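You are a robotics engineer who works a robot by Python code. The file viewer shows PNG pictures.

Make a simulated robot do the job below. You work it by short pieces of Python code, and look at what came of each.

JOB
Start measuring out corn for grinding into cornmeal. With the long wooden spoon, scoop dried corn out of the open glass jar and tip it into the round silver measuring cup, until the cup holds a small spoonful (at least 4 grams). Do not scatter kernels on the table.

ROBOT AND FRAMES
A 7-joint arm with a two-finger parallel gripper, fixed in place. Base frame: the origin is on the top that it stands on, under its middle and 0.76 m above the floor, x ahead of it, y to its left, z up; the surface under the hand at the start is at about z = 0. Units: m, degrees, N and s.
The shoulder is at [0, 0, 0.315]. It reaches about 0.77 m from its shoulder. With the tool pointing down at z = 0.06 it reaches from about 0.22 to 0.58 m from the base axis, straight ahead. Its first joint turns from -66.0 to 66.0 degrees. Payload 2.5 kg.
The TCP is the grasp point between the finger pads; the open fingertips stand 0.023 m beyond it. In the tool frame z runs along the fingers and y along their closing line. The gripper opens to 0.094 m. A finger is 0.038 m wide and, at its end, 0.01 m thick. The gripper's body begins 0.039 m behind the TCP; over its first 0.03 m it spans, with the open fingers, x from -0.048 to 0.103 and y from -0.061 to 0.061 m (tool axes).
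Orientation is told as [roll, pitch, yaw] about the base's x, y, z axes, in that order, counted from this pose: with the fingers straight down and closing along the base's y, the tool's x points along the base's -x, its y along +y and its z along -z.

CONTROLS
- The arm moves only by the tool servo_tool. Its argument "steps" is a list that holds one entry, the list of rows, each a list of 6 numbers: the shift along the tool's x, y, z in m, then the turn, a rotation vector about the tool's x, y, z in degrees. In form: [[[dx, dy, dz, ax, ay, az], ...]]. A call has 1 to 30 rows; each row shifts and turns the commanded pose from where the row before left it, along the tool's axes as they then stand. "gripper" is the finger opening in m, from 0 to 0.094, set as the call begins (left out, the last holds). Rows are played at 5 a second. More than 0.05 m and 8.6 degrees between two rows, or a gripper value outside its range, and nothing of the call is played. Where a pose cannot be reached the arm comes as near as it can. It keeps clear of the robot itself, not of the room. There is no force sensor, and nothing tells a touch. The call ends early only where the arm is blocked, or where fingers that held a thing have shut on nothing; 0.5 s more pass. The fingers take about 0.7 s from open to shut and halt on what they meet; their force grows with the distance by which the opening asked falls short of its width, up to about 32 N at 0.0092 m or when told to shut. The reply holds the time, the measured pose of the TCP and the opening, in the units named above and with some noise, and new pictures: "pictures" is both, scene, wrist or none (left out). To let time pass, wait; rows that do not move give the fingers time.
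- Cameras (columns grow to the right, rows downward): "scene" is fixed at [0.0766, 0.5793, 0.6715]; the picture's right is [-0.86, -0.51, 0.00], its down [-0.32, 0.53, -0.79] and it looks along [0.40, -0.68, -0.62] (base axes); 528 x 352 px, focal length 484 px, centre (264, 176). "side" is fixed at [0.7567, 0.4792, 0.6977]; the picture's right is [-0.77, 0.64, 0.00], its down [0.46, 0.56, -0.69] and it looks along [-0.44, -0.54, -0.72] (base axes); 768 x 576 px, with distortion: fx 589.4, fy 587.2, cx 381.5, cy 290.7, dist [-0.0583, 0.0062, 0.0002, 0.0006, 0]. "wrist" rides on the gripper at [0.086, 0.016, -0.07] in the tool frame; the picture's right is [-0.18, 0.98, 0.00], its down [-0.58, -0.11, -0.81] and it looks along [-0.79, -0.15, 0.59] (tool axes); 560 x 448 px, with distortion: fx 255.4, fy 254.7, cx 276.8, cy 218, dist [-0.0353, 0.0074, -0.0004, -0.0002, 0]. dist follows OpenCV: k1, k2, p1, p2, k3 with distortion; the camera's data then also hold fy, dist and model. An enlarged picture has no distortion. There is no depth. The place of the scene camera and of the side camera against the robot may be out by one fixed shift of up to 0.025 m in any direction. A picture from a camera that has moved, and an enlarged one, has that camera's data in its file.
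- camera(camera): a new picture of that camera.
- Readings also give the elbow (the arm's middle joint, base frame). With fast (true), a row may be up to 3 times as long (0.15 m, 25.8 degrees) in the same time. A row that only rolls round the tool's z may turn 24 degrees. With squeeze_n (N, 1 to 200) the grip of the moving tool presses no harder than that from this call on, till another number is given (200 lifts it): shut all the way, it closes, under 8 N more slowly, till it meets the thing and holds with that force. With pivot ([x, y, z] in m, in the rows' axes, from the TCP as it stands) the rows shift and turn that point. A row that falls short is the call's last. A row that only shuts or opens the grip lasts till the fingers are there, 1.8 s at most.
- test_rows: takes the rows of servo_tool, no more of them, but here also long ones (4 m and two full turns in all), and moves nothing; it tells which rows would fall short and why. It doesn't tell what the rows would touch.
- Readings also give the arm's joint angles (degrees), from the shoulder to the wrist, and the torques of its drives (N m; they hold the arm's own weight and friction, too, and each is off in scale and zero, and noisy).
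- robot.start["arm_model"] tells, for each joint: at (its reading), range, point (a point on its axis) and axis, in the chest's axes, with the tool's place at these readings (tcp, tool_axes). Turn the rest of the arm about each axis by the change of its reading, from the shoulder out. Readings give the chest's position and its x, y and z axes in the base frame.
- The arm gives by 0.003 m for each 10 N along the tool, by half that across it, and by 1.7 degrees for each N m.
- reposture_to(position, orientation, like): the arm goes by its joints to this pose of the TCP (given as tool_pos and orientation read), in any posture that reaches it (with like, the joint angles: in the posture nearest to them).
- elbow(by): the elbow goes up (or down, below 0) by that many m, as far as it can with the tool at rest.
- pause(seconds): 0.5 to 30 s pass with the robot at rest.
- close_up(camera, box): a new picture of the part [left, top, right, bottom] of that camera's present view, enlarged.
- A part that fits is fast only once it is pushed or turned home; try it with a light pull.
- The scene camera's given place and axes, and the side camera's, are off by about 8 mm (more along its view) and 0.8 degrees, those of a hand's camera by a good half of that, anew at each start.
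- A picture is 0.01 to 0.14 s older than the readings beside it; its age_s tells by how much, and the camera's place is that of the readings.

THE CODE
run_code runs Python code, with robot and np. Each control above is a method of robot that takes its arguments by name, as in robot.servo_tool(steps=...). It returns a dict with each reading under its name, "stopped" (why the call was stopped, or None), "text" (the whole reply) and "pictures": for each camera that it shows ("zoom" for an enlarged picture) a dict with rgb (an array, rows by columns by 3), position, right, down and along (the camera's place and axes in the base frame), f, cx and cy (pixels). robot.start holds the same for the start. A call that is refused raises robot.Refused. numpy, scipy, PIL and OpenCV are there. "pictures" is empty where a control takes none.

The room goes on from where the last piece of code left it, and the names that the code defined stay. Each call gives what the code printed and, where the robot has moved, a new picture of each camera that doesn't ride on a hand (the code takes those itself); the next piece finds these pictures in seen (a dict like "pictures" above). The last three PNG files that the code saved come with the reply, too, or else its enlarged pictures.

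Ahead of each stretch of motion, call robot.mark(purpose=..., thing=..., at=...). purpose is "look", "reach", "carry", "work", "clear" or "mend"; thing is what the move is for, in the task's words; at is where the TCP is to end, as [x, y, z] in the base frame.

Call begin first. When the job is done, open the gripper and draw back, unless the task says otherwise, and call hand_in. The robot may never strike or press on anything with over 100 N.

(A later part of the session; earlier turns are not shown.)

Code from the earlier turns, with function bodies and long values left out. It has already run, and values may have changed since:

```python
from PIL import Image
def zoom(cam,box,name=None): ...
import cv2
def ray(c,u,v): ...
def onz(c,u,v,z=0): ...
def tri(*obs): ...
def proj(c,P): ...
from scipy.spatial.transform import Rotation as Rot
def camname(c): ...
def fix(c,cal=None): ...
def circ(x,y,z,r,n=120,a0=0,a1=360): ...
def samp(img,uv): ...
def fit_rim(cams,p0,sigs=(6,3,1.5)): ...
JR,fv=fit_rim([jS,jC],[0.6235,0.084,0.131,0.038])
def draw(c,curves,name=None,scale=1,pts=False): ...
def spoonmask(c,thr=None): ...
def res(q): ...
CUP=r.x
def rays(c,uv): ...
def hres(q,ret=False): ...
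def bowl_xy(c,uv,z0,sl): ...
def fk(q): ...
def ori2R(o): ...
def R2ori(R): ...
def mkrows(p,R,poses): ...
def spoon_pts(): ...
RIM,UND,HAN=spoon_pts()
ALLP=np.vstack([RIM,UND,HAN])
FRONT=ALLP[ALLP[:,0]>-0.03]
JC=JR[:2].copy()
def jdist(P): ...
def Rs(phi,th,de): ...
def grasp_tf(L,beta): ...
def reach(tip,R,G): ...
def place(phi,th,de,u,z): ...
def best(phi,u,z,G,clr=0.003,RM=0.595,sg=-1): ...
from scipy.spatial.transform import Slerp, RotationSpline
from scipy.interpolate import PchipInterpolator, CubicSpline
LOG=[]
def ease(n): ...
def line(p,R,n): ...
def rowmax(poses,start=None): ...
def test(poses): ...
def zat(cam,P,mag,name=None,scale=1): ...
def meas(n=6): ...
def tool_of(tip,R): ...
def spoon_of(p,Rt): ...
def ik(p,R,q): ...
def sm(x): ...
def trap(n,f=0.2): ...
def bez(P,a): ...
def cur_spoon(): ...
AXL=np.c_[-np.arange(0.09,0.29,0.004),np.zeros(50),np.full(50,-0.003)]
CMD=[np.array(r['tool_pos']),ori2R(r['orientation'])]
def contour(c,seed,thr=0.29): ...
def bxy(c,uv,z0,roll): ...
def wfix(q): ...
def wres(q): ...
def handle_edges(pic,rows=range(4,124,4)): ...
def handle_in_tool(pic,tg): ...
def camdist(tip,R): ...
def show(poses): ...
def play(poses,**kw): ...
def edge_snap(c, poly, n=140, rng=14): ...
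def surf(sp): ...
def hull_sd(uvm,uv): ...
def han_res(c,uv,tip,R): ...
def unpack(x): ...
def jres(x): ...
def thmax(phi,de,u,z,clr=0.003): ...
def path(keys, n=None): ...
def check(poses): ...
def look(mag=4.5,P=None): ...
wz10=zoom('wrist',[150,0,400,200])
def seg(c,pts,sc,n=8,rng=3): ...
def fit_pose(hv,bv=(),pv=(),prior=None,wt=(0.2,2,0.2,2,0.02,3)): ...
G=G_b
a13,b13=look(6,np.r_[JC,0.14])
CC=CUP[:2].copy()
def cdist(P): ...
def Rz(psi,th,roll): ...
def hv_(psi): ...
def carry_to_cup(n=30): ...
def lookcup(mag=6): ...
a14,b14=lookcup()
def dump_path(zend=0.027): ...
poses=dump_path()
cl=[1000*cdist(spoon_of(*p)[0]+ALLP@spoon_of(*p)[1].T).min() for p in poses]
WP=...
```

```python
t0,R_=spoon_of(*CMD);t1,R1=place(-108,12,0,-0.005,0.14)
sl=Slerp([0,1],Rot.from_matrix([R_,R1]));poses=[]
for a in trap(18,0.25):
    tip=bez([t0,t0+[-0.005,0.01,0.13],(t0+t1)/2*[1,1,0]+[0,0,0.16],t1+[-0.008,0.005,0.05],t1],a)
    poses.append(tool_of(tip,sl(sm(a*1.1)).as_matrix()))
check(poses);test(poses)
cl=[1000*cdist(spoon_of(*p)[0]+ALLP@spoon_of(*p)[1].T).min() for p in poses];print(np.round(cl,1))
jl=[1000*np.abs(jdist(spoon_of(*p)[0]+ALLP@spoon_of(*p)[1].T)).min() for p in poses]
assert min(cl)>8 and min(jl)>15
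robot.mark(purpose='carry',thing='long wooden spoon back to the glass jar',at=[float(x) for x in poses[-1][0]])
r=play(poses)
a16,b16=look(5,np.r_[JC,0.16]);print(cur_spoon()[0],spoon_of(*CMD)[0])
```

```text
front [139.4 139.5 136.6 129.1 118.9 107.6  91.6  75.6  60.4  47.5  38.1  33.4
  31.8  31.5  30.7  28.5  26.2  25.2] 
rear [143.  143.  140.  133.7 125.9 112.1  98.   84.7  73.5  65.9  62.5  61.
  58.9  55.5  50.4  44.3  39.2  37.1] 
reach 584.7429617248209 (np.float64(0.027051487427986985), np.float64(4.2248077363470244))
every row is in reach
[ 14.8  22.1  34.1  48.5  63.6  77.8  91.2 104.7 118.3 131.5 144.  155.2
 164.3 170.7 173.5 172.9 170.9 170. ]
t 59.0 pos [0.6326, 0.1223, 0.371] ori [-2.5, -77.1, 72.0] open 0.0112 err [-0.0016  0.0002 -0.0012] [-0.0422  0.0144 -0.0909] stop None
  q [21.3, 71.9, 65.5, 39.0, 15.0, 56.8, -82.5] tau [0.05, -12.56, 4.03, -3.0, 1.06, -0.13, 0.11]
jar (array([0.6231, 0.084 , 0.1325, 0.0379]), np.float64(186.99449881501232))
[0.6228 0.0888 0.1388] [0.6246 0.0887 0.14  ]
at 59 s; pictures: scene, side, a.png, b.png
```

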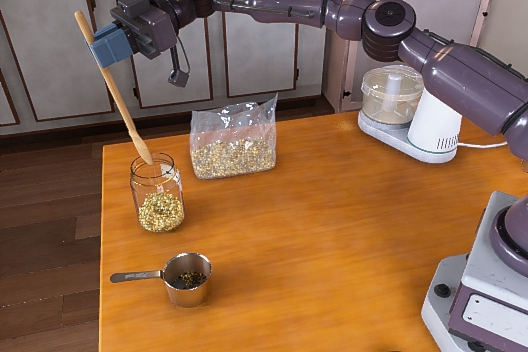

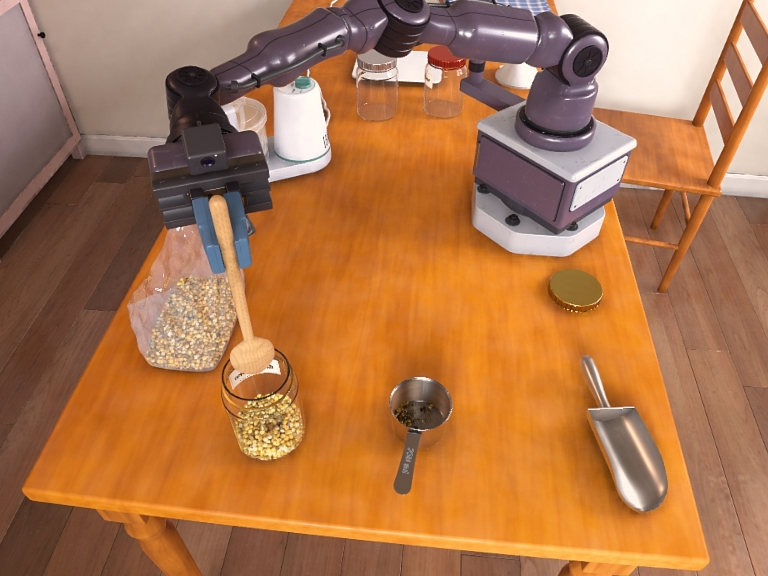

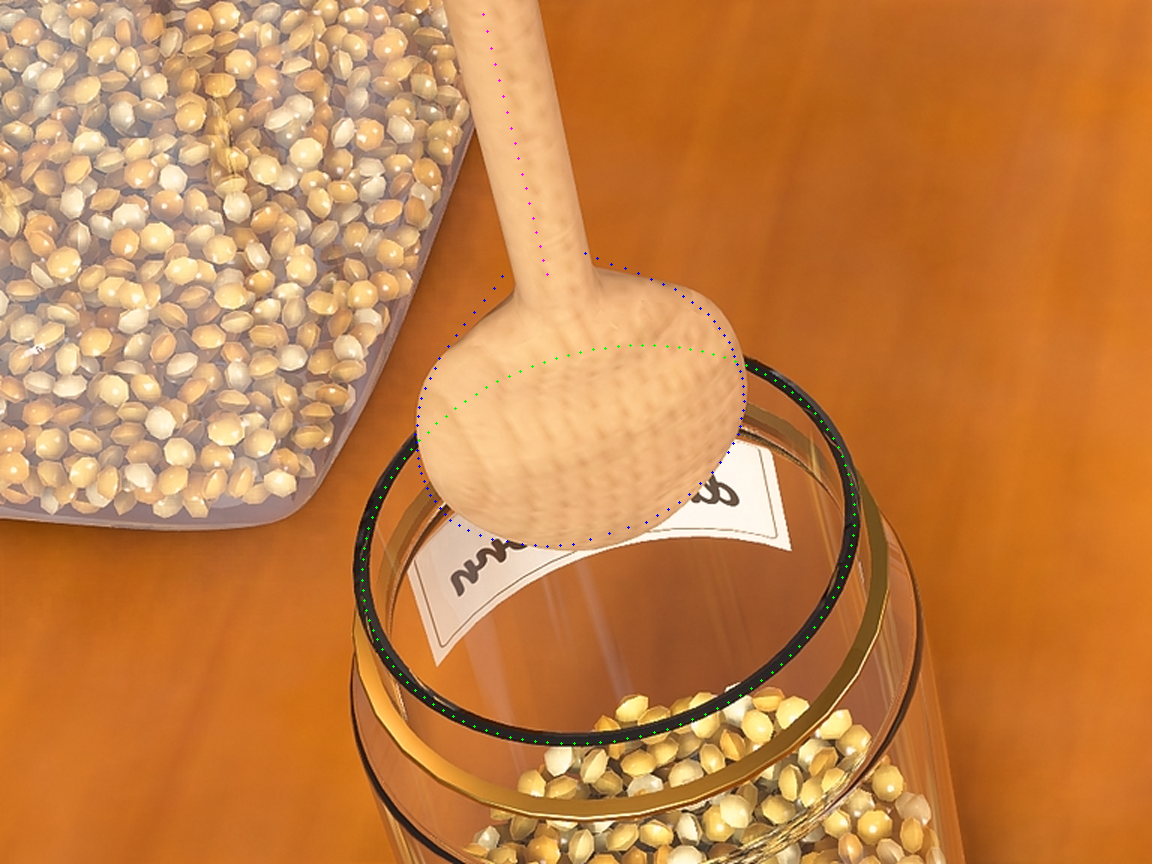

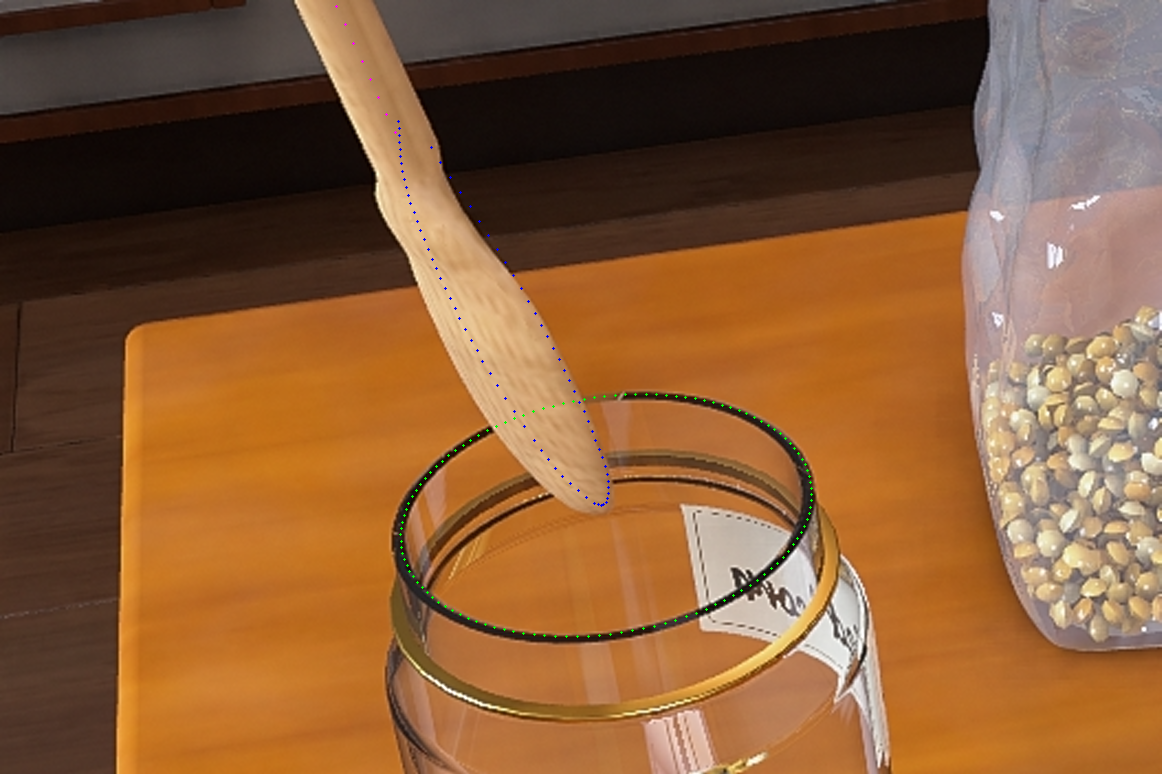

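```python
cupS1=zat('side',np.r_[CC,0.02],6);cupC1=zat('scene',np.r_[CC,0.02],6)
keys=[(0,-0.005,0.14,-108,0,12),(4,-0.008,0.09,-105,0,10),(8,-0.0105,0.036,-102.5,0,7.9),(11,-0.006,0.018,-102,0,None),(15,0.008,0.0116,-101.5,0,None),(19,0.021,0.0112,-101,0.4,None),(22,0.030,0.013,-100.5,1,None),(25,0.0358,0.019,-100,1.6,None),(27,0.0377,0.027,-98.5,2.5,None),(30,0.038,0.038,-95.5,3.9,None)]
poses=path(keys);check(poses);test(poses)
robot.mark(purpose='work',thing='dried corn in the glass jar',at=[float(x) for x in poses[-1][0]])
r=play(poses)
a17,b17=look();wz17=zoom('wrist',[150,0,400,200])
gam=lambda im:(255*(im/255.)**0.55).astype(np.uint8)
Image.fromarray(np.hstack([gam(cupS1['rgb'][40:440,180:590]),gam(cv2.resize(cupC1['rgb'][0:293,115:415],(410,400),interpolation=cv2.INTER_CUBIC))])).resize((1640,800),Image.LANCZOS).save('c.png')
print(cur_spoon()[0],spoon_of(*CMD)[0])
```

```text
front [21.8 14.9 10.1  9.8 12.9 15.5 15.3 15.2 15.6 16.4 17.3 18.2 19.  19.5
 19.6 19.3 18.8 17.9 16.8 15.1 13.4 11.7 10.1  8.2  6.6  5.4  4.8  4.6
  4.5  4.4] 
rear [32.1 20.4  9.8  7.9  6.7  5.7  5.2  3.9  3.2  3.   3.1  3.1  3.2  3.
  3.   3.2  3.2  3.1  3.1  3.1  3.2  3.   3.   3.2  3.1  3.1  3.   2.9
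  3.   3. ] 
reach 594.0505907758043 (np.float64(0.01613047736652422), np.float64(1.9328274958280414))
every row is in reach
t 65.3 pos [0.6146, 0.1601, 0.2422] ori [-8.8, -56.3, 92.0] open 0.0112 err [ 0.0002 -0.0006 -0.0006] [-0.1324 -0.2262  0.0619] stop None
  q [10.5, 78.7, 53.9, 30.7, 3.8, 67.1, -89.3] tau [0.06, -12.37, 2.82, -3.59, 0.88, -0.12, 0.08]
jar (array([0.623 , 0.0839, 0.1326, 0.038 ]), np.float64(164.40463634362482))
[0.6216 0.045  0.0377] [0.6205 0.0461 0.038 ]
at 66 s; pictures: scene, side, a.png, b.png, c.png
```

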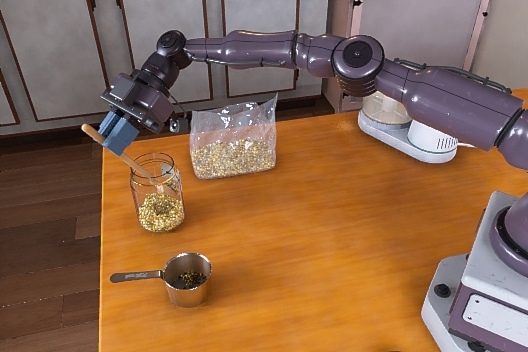

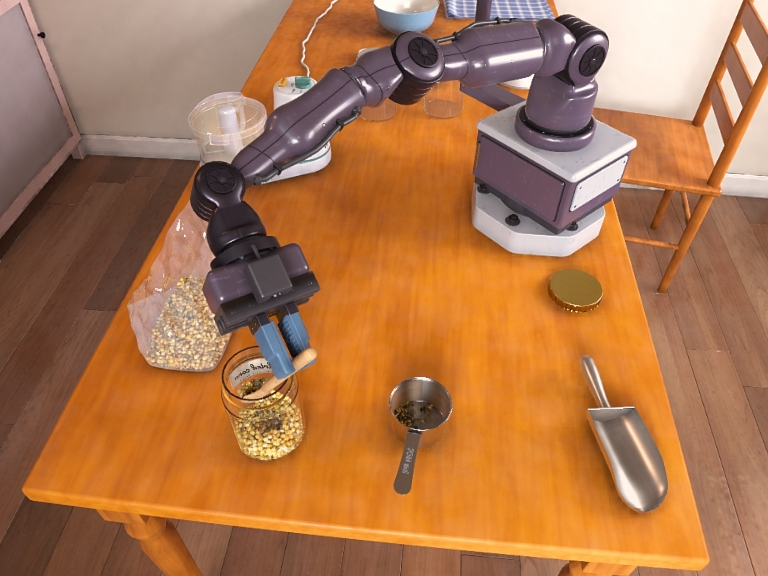

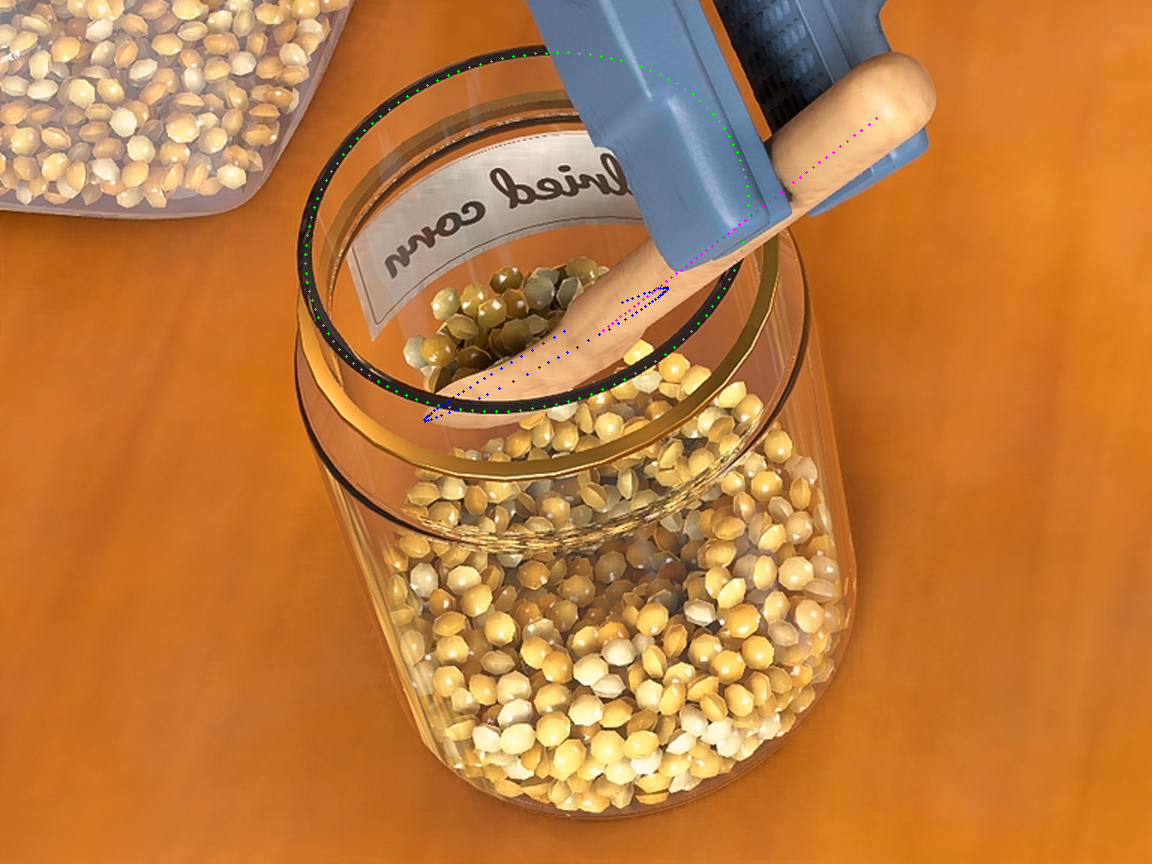

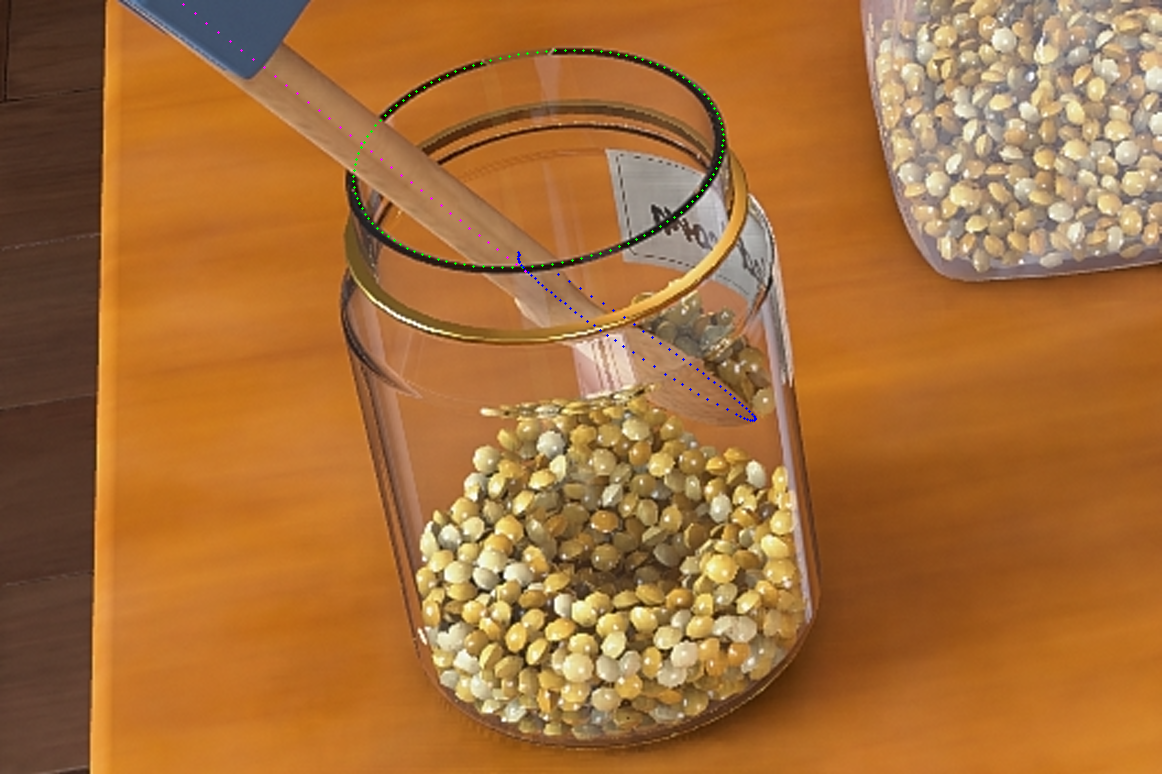

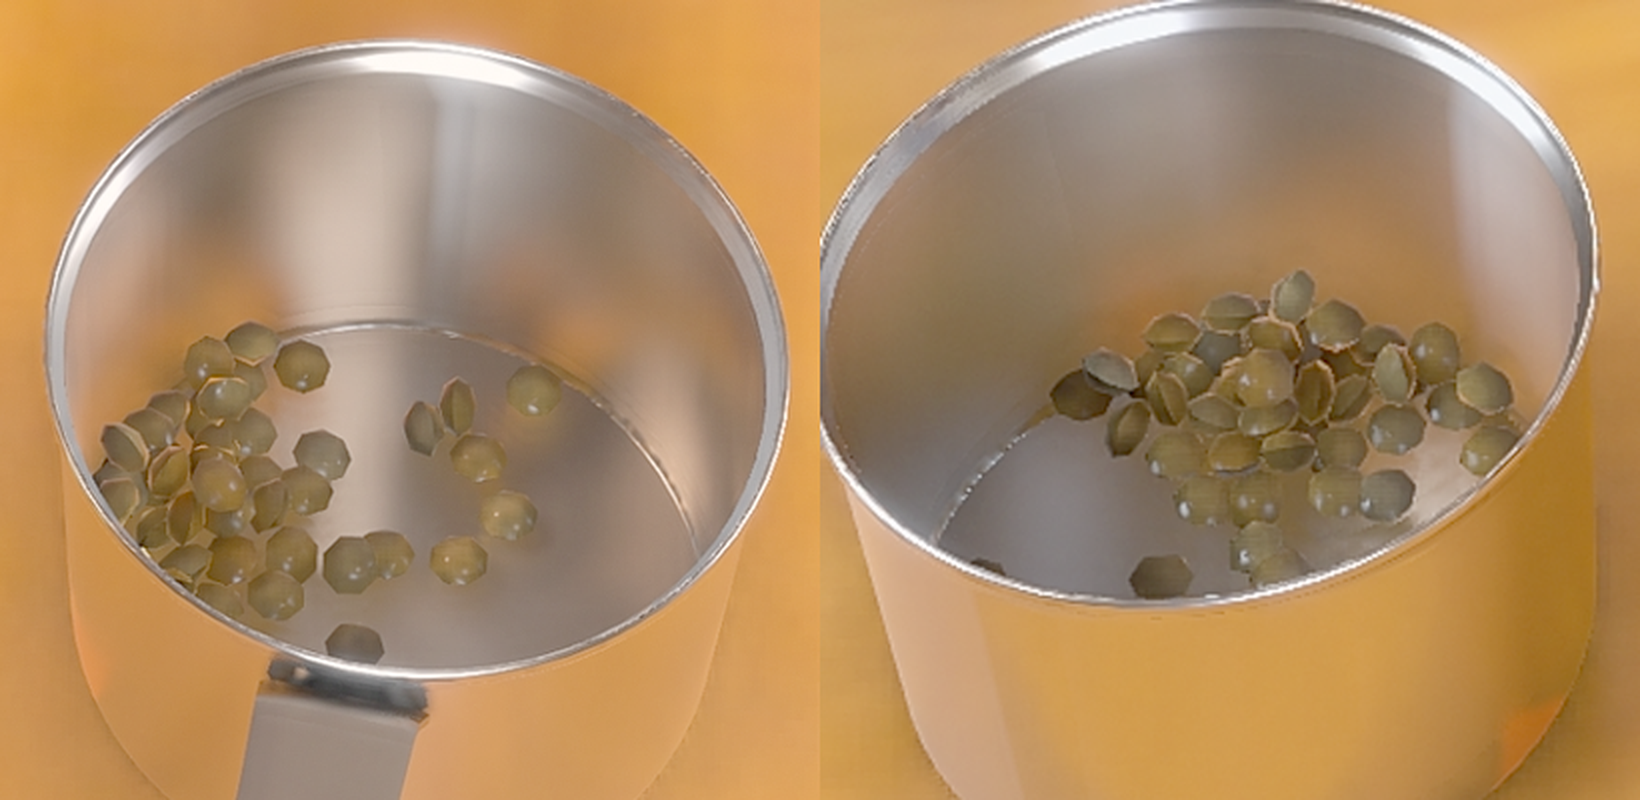

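```python
keys=[(0,0.038,0.038,-95.5,3.9,None),(4,0.038,0.048,-91.5,5.4,None),(11,0.0379,0.070,-80,7.6,None),(17,0.0374,0.087,-68,6.4,None),(21,0.0358,0.096,-62.5,4.3,None),(25,0.0338,0.104,-59,2,None),(30,0.0321,0.111,-57,0.5,None)]
poses=path(keys);check(poses);test(poses)
robot.mark(purpose='work',thing='dried corn in the glass jar',at=[float(x) for x in poses[-1][0]])
r=play(poses)
a18,b18=look(6,np.r_[JC,0.12]);wz18=zoom('wrist',[150,0,400,200]);Image.fromarray(np.hstack([wz10['rgb'],wz18['rgb']])).save('c.png')
print(cur_spoon()[0],spoon_of(*CMD)[0],Rot.from_matrix(spoon_of(*CMD)[1]).as_euler('ZYZ',degrees=True))
```

```text
front [4.4 4.4 4.4 4.4 4.4 4.4 4.4 4.4 4.4 4.4 4.4 4.4 4.5 4.6 4.6 4.8 4.9 5.1
 5.5 6.  6.5 7.  6.6 6.2 5.9 5.5 5.1 4.7 4.4 4.3] 
rear [3.  3.  3.  3.  3.  3.  3.  2.9 2.9 2.9 3.  3.1 3.1 3.1 3.  2.9 3.  3.
 3.  3.1 3.  3.2 3.1 3.2 3.  3.1 3.  3.  3.1 3. ] 
reach 595.4444825002729 (np.float64(0.005118887492537628), np.float64(2.4505962887185886))
every row is in reach
t 72.2 pos [0.5302, 0.2238, 0.2333] ori [-2.8, -27.2, 123.4] open 0.0112 err [ 0.001   0.0008 -0.001 ] [-0.0543 -0.155  -0.2375] stop None
  q [-3.8, 70.6, 42.9, 33.6, -12.7, 85.3, -99.2] tau [0.54, -12.9, 2.16, -3.76, 0.55, -0.05, 0.1]
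jar (array([0.6229, 0.0837, 0.1325, 0.0379]), np.float64(153.41533414983283))
[0.6413 0.0574 0.1105] [0.6406 0.0571 0.111 ] [-57.      28.1875   0.5   ]
at 73 s; pictures: scene, side, a.png, b.png, c.png
```

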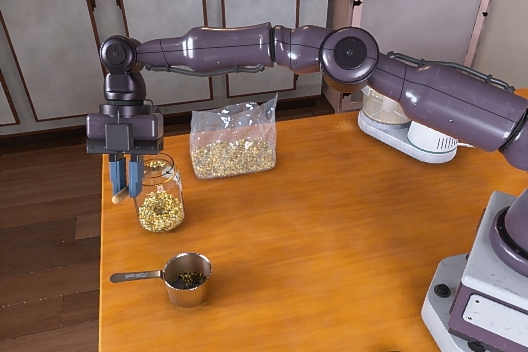

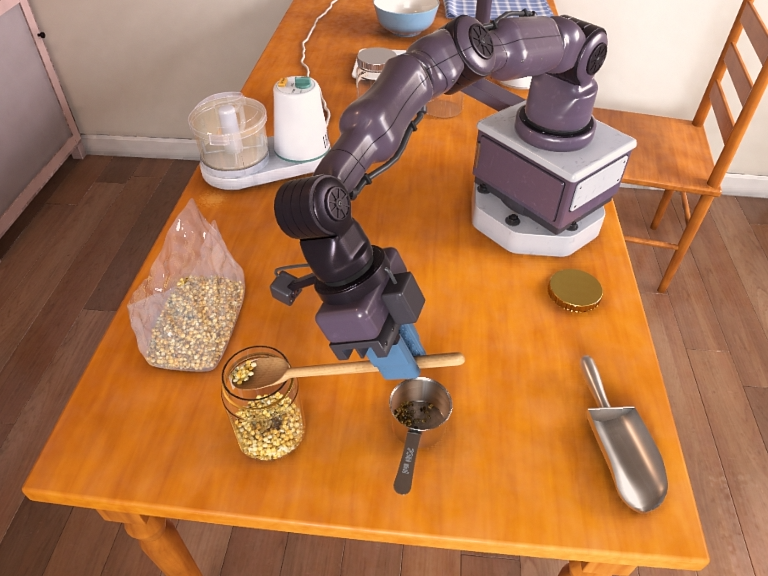

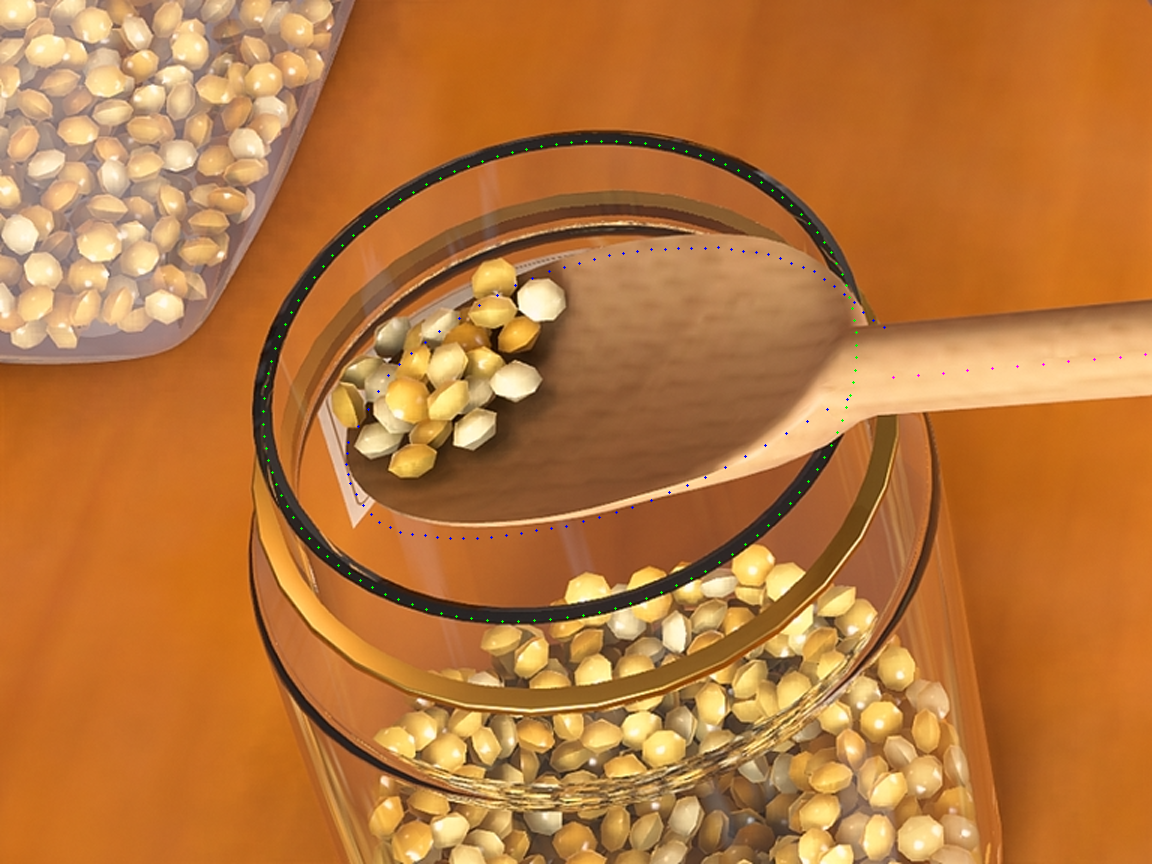

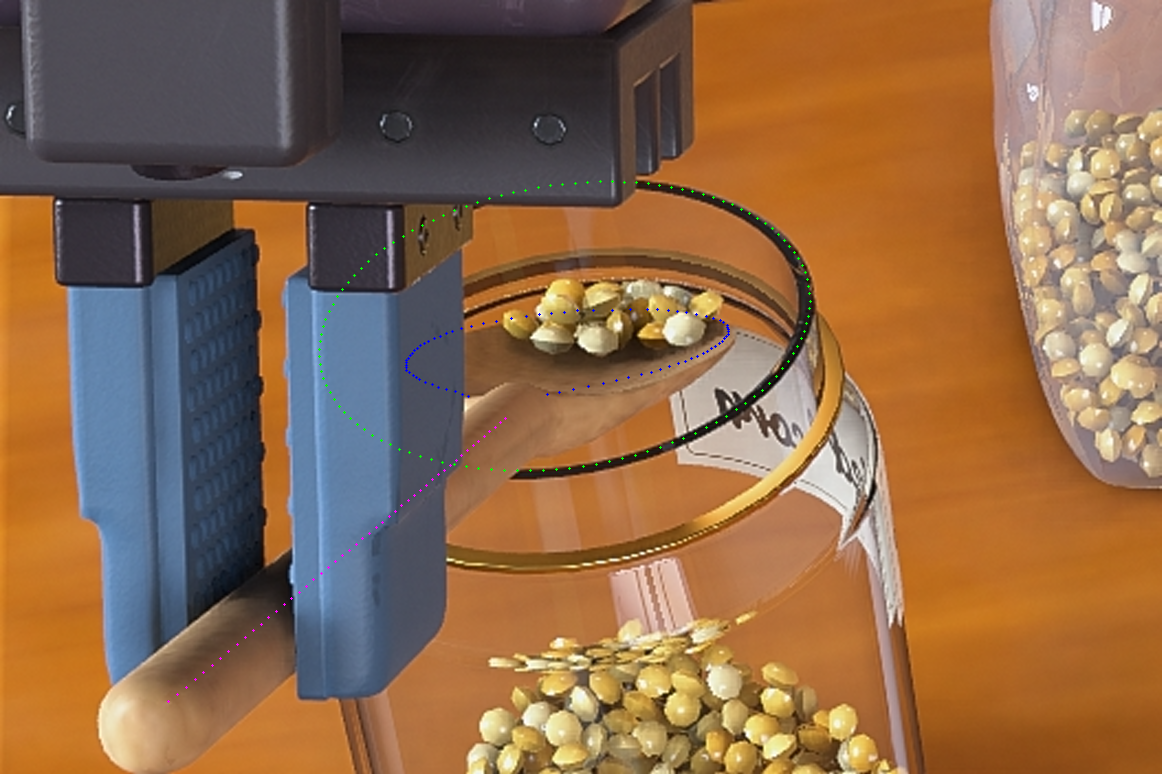

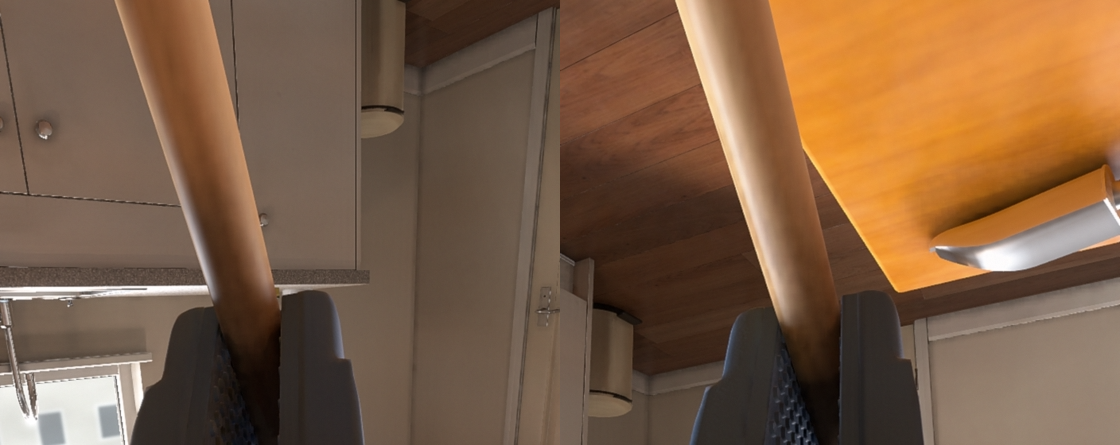

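```python
keys=[(0,0.0321,0.111,-57,0.5,61.8),(5,0.0298,0.121,-56.5,0,thmax(-56.5,0,0.0298,0.121,0.0038)),(10,0.025,0.132,-56.5,0,thmax(-56.5,0,0.025,0.132,0.0045)),(17,0.019,0.148,-57,0,89),(24,0.017,0.162,-57.5,0,99)]
poses=path(keys);check(poses)
robot.mark(purpose='work',thing='dried corn in the glass jar',at=[float(x) for x in poses[-1][0]])
r=play(poses)
a19=zat('side',np.r_[JC,0.14],6);t_,Rr=spoon_of(*CMD);draw(a19,[circ(*JR),t_+RIM@Rr.T],'a.png',1.5);
```

```text
front [ 4.3  4.5  5.   5.6  6.3  7.   7.9  9.  10.  11.  12.1 13.7 15.4 17.1
 17.6 18.3 18.9 19.8 20.8 22.1 23.3 24.3 25.1 25.4] 
rear [3.  3.  3.4 3.5 3.8 3.9 4.2 4.2 4.5 4.5 4.6 4.5 4.2 4.  3.9 4.  4.3 4.9
 5.6 6.3 7.1 7.8 8.3 8.4] 
reach 590.0335746905596 (np.float64(0.007575215671592141), np.float64(2.3257407151792706))
t 77.6 pos [0.5054, 0.2657, 0.1394] ori [-2.4, 9.7, 122.5] open 0.0112 err [-0.0003 -0.0004 -0.0001] [ 0.1269  0.0901 -0.0226] stop None
  q [-19.7, 66.9, 25.6, 52.3, -36.9, 65.0, -76.4] tau [-0.34, -12.15, 1.25, -4.97, -0.29, 0.05, 0.12]
at 78 s; pictures: scene, side, a.png
```

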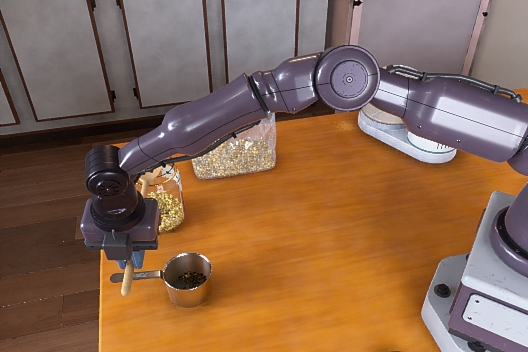

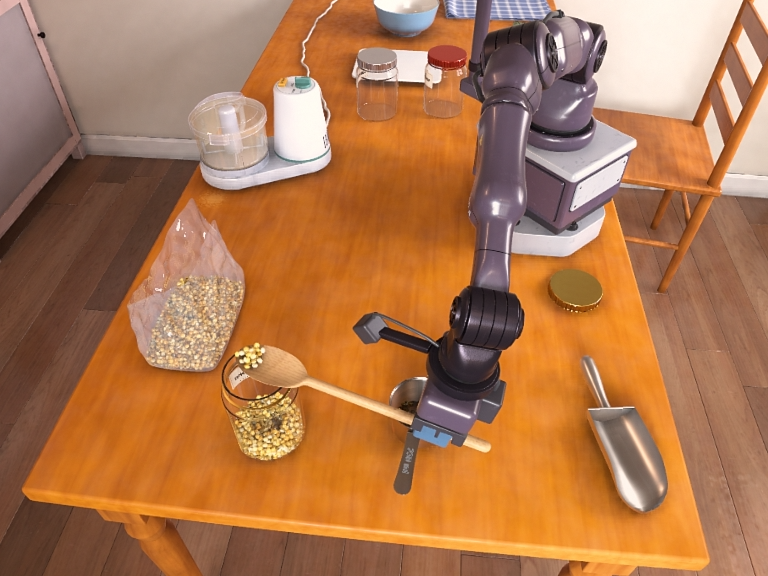

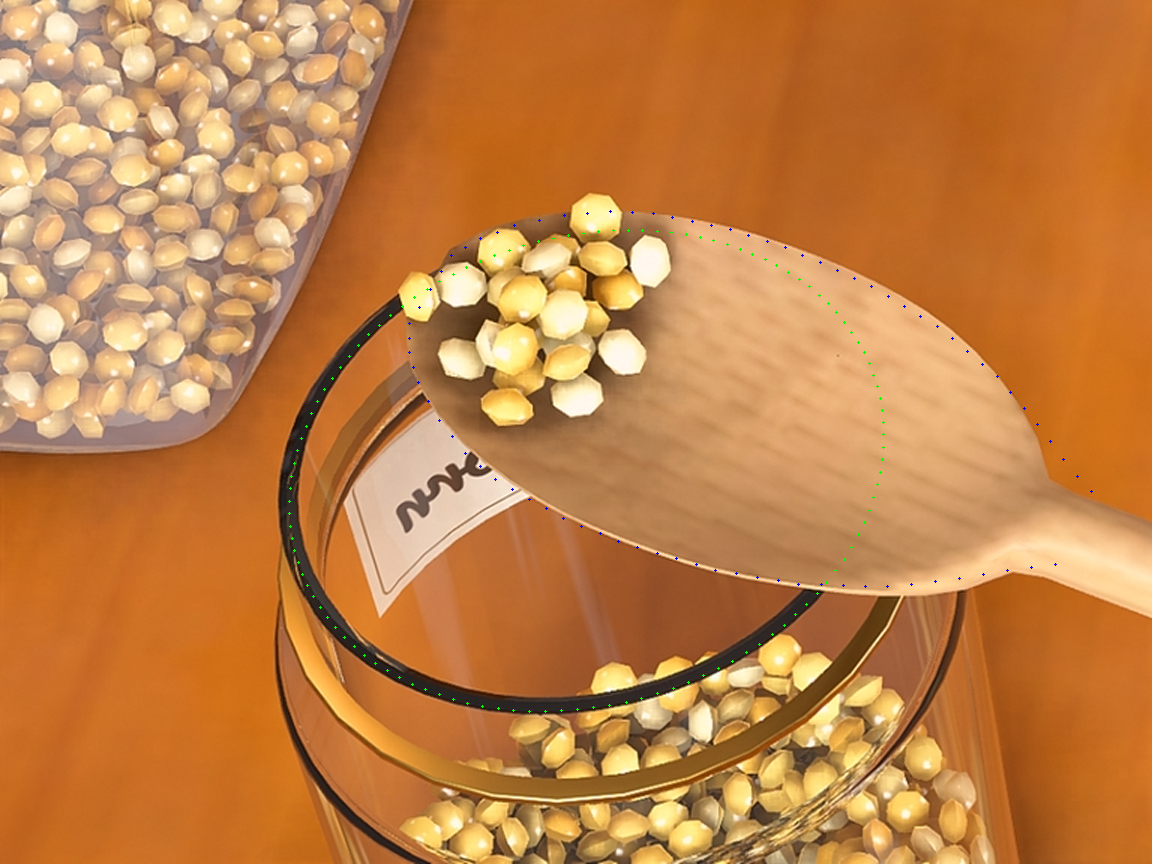

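```python
poses=carry_to_cup()
jl=[1000*np.abs(jdist(spoon_of(*p)[0]+ALLP@spoon_of(*p)[1].T)).min() for p in poses];cl=[1000*cdist(spoon_of(*p)[0]+ALLP@spoon_of(*p)[1].T).min() for p in poses]
assert min(jl)>7 and min(cl)>8
robot.mark(purpose='carry',thing='spoonful of dried corn to the measuring cup',at=[float(x) for x in poses[-1][0]])
r=play(poses)
a20=zat('side',np.r_[CC,0.05],6,'c.png',1.5)
if not r['stopped'] and np.linalg.norm(cur_spoon()[0]-spoon_of(*CMD)[0])<0.005:
    poses=dump_path(0.029)
    robot.mark(purpose='work',thing='tip the corn into the measuring cup',at=[float(x) for x in poses[-1][0]])
    r=play(poses)
a21,b21=lookcup()
```

```text
t 84.0 pos [0.3615, 0.3937, 0.0811] ori [2.7, 2.1, 118.0] open 0.0112 err [ 0.0005  0.0012 -0.0022] [-0.2716 -0.0212 -0.0992] stop None
  q [-34.2, 69.8, 27.9, 59.8, -31.7, 60.6, -54.9] tau [0.29, -12.28, 1.96, -3.85, 0.02, 0.04, 0.11]
t 89.5 pos [0.4391, 0.2709, 0.2485] ori [-2.5, -65.2, 108.2] open 0.0112 err [-0.0004  0.0001 -0.0004] [ 0.0583 -0.      0.111 ] stop None
  q [23.6, 74.7, 72.0, 80.1, -1.7, 51.2, -90.1] tau [0.05, -8.72, 5.69, -1.79, 0.9, 0.02, 0.07]
at 89 s; pictures: scene, side, c.png, a.png, b.png
```

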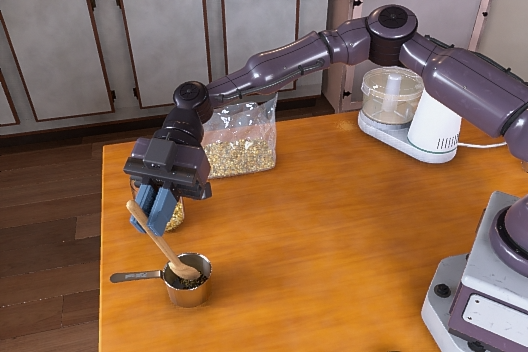

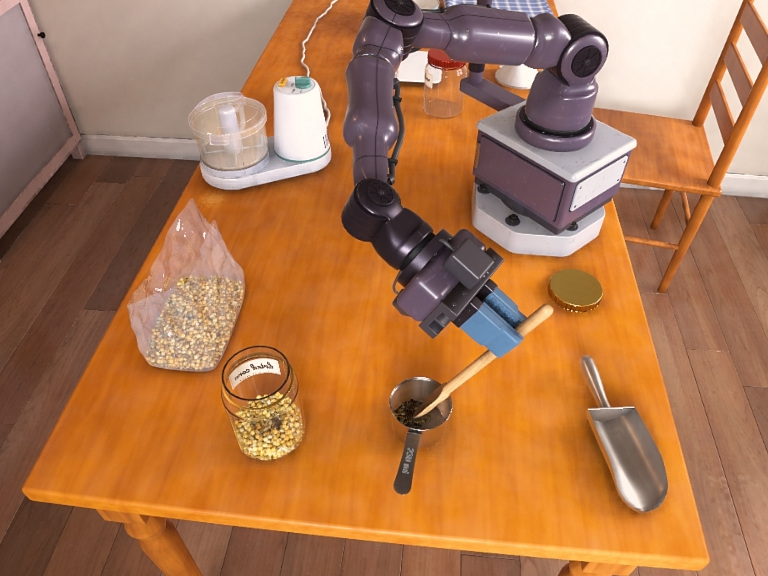

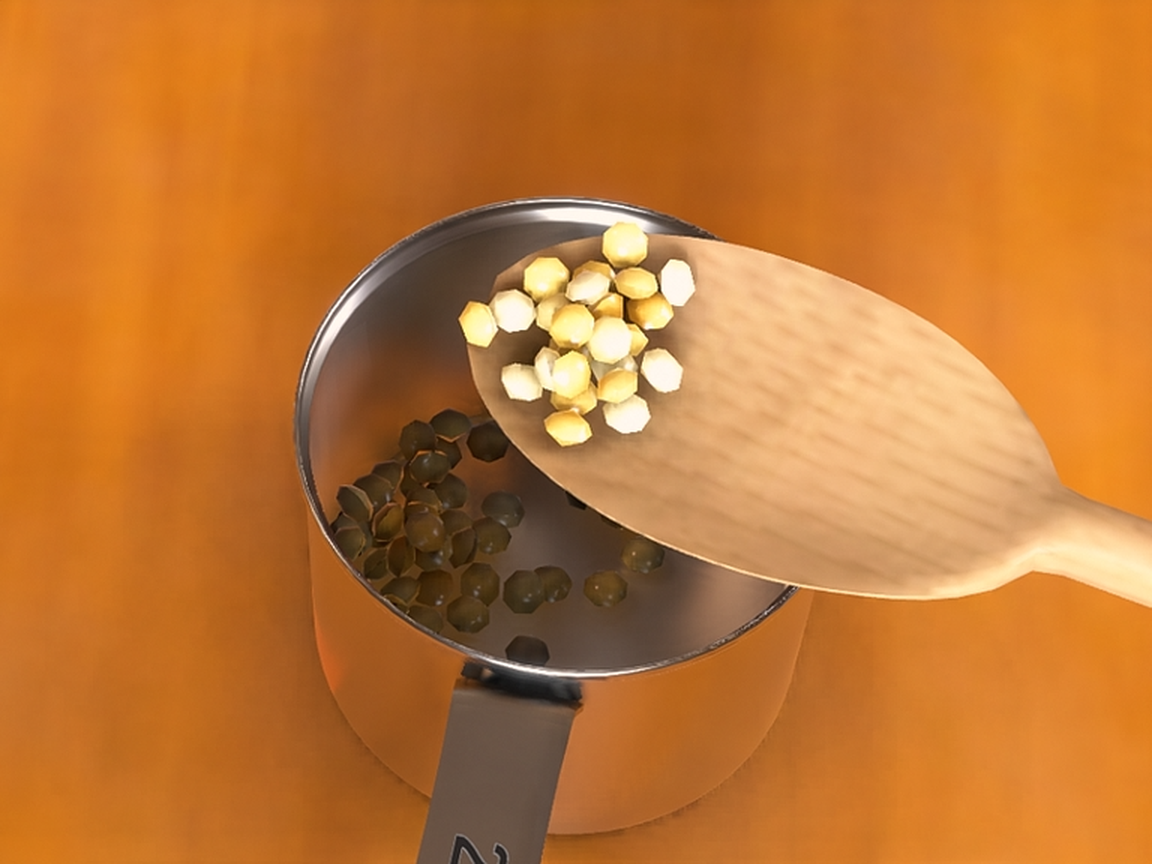

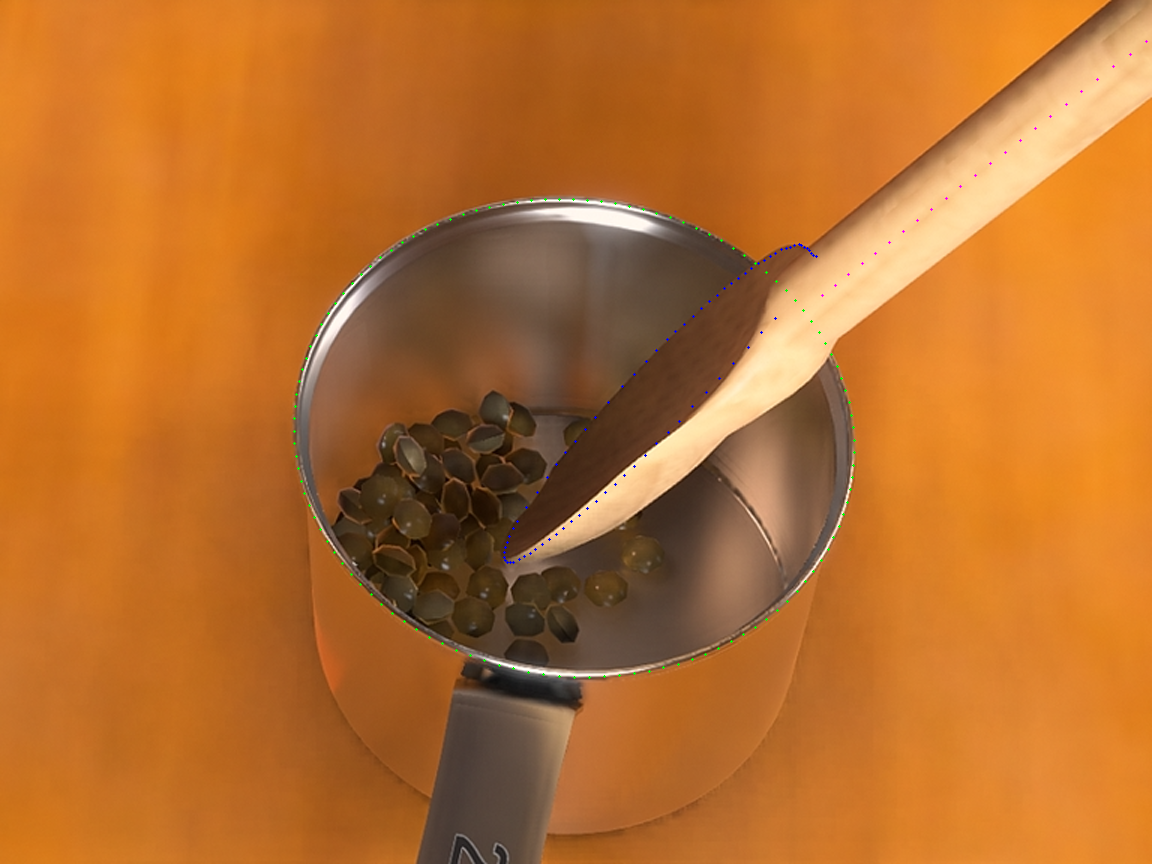

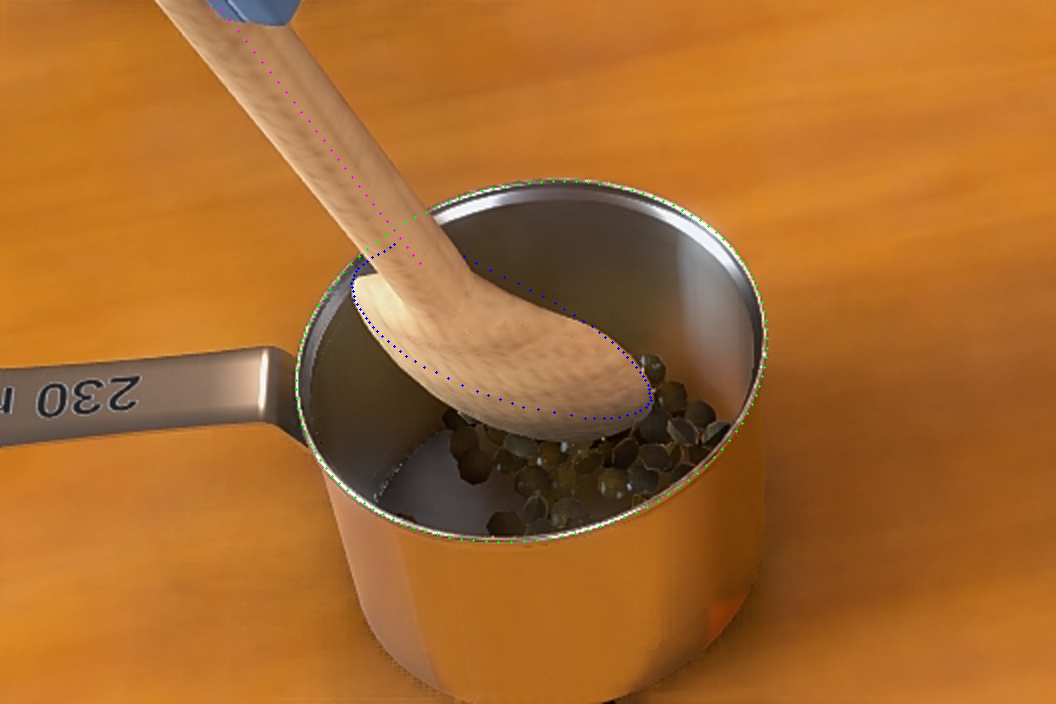

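```python
def in_spoon(c,rec):
    t,R=spoon_of(np.array(rec['tool_pos']),ori2R(rec['orientation']));cf=dict(fix(c));cf['position']=R.T@(cf['position']-t)
    for k in('right','down','along'): cf[k]=R.T@cf[k]
    return cf
def byt(t): return min(LOG,key=lambda x:abs(x['time']-t))
def cloud(cA,cB,m):
    o=[tri((cA,a/1.5,b/1.5),(cB,c/1.5,d/1.5)) for a,b,c,d in m];X=np.array([x[0] for x in o])*1000
    D=np.linalg.norm(X[:,None]-X[None],axis=2)+np.eye(len(X))*99;print(X.round(1).tolist(),[x[1][0] for x in o]);print('nearest',np.sort(D.min(1)).round(1))
m2=[(596,216,625,244),(503,249,546,278),(650,261,677,282),(602,258,636,283),(547,259,588,287),(461,285,513,311),(418,296,478,323),(618,290,650,311),(522,298,572,325),(563,314,609,340),(622,352,662,371),(461,358,522,382),(515,349,571,375),(567,362,618,385),(577,394,627,414),(507,406,568,427),(519,375,574,397)]
cloud(in_spoon(a19,byt(77.6)),in_spoon(a20,byt(84.0)),m2)
m1=[(555,194,581,234),(548,221,578,263),(455,248,500,292),(491,267,533,308),(595,237,622,275),(636,229,655,265),(427,331,484,369),(447,375,510,411),(475,396,538,432),(508,393,563,458),(544,459,605,491),(608,438,656,463),(682,441,720,463),(696,387,728,411),(644,392,683,418),(688,338,714,365),(658,319,687,351),(610,298,645,336),(531,337,595,404),(538,417,604,452),(501,302,544,339),(623,342,659,375),(580,395,633,428),(589,358,635,393)]
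cloud(in_spoon(a13,byt(43.1)),in_spoon(a14,byt(49.4)),m1)
pts=[(531,590),(560,585),(525,618),(563,624),(605,589),(642,553),(487,586),(473,617)]
X=np.array([onz(fix(a21),u/1.5,v/1.5,0.004) for u,v in pts])*1000;D=np.linalg.norm(X[:,None]-X[None],axis=2)+np.eye(len(X))*99;print('cup floor',D.min(1).round(1))
cf=fix(a19);print('mm per shown px',1000*((np.r_[JC,0.16]-cf['position'])@cf['along'])/a19['f']/1.5)
```

```text
[[-13.9, -17.5, 0.9], [-5.3, -8.5, 0.2], [-22.2, -16.0, -2.1], [-17.3, -12.3, 0.5], [-11.5, -8.6, 1.6], [-2.6, -2.6, -1.5], [1.1, 1.6, -0.4], [-20.1, -11.0, -3.3], [-11.6, -1.7, 2.2], [-17.1, -1.7, 1.8], [-24.9, -2.3, -2.7], [-7.7, 7.5, -1.1], [-14.1, 5.4, 1.9], [-20.5, 4.0, 1.0], [-22.8, 6.0, -2.1], [-16.0, 11.5, -1.4], [-15.1, 6.5, -1.8]] [0.0004, 0.0004, 0.0002, 0.0003, 0.0003, 0.0002, 0.0002, 0.0003, 0.0002, 0.0003, 0.0003, 0.0003, 0.0003, 0.0003, 0.0003, 0.0003, 0.0003]
nearest [4.  4.  4.4 4.4 4.9 4.9 5.  5.6 5.6 5.6 5.7 5.7 6.2 6.3 6.3 7.4 8.5]
[[-8.4, -16.4, 4.0], [-9.8, -11.5, 5.0], [-1.1, -3.4, 4.4], [-6.1, -3.3, 3.3], [-16.0, -12.1, 4.5], [-19.6, -16.3, 2.9], [-2.6, 6.9, 0.7], [-8.5, 12.7, 2.5], [-13.4, 14.8, 3.8], [-20.5, 21.9, 16.5], [-24.9, 19.3, 3.0], [-29.4, 10.7, -1.2], [-37.4, 6.7, -2.5], [-36.1, -0.0, -0.4], [-30.7, 3.5, 0.0], [-32.0, -5.9, 0.0], [-28.2, -5.1, 3.0], [-22.6, -3.2, 6.6], [-23.1, 19.3, 27.7], [-23.7, 17.5, 9.6], [-8.8, -0.7, 0.6], [-25.9, -0.1, 3.0], [-25.6, 10.6, 6.0], [-24.1, 5.4, 6.0]] [0.0014, 0.0016, 0.0015, 0.0015, 0.0015, 0.0016, 0.0015, 0.0014, 0.0014, 0.0032, 0.0016, 0.0014, 0.0015, 0.0014, 0.0014, 0.0015, 0.0016, 0.0016, 0.0023, 0.0012, 0.0015, 0.0016, 0.0014, 0.0015]
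nearest [ 4.6  4.6  4.9  4.9  5.1  5.2  5.2  5.5  5.5  5.5  5.5  5.5  5.7  5.7
  5.8  6.4  6.4  7.   7.   7.2  7.5  8.4  8.7 11.8]
cup floor [4.4 4.4 4.9 5.7 6.7 8.5 5.7 5.7]
mm per shown px 0.12579868992961526
at 89 s; pictures: none, as the robot has not moved
```

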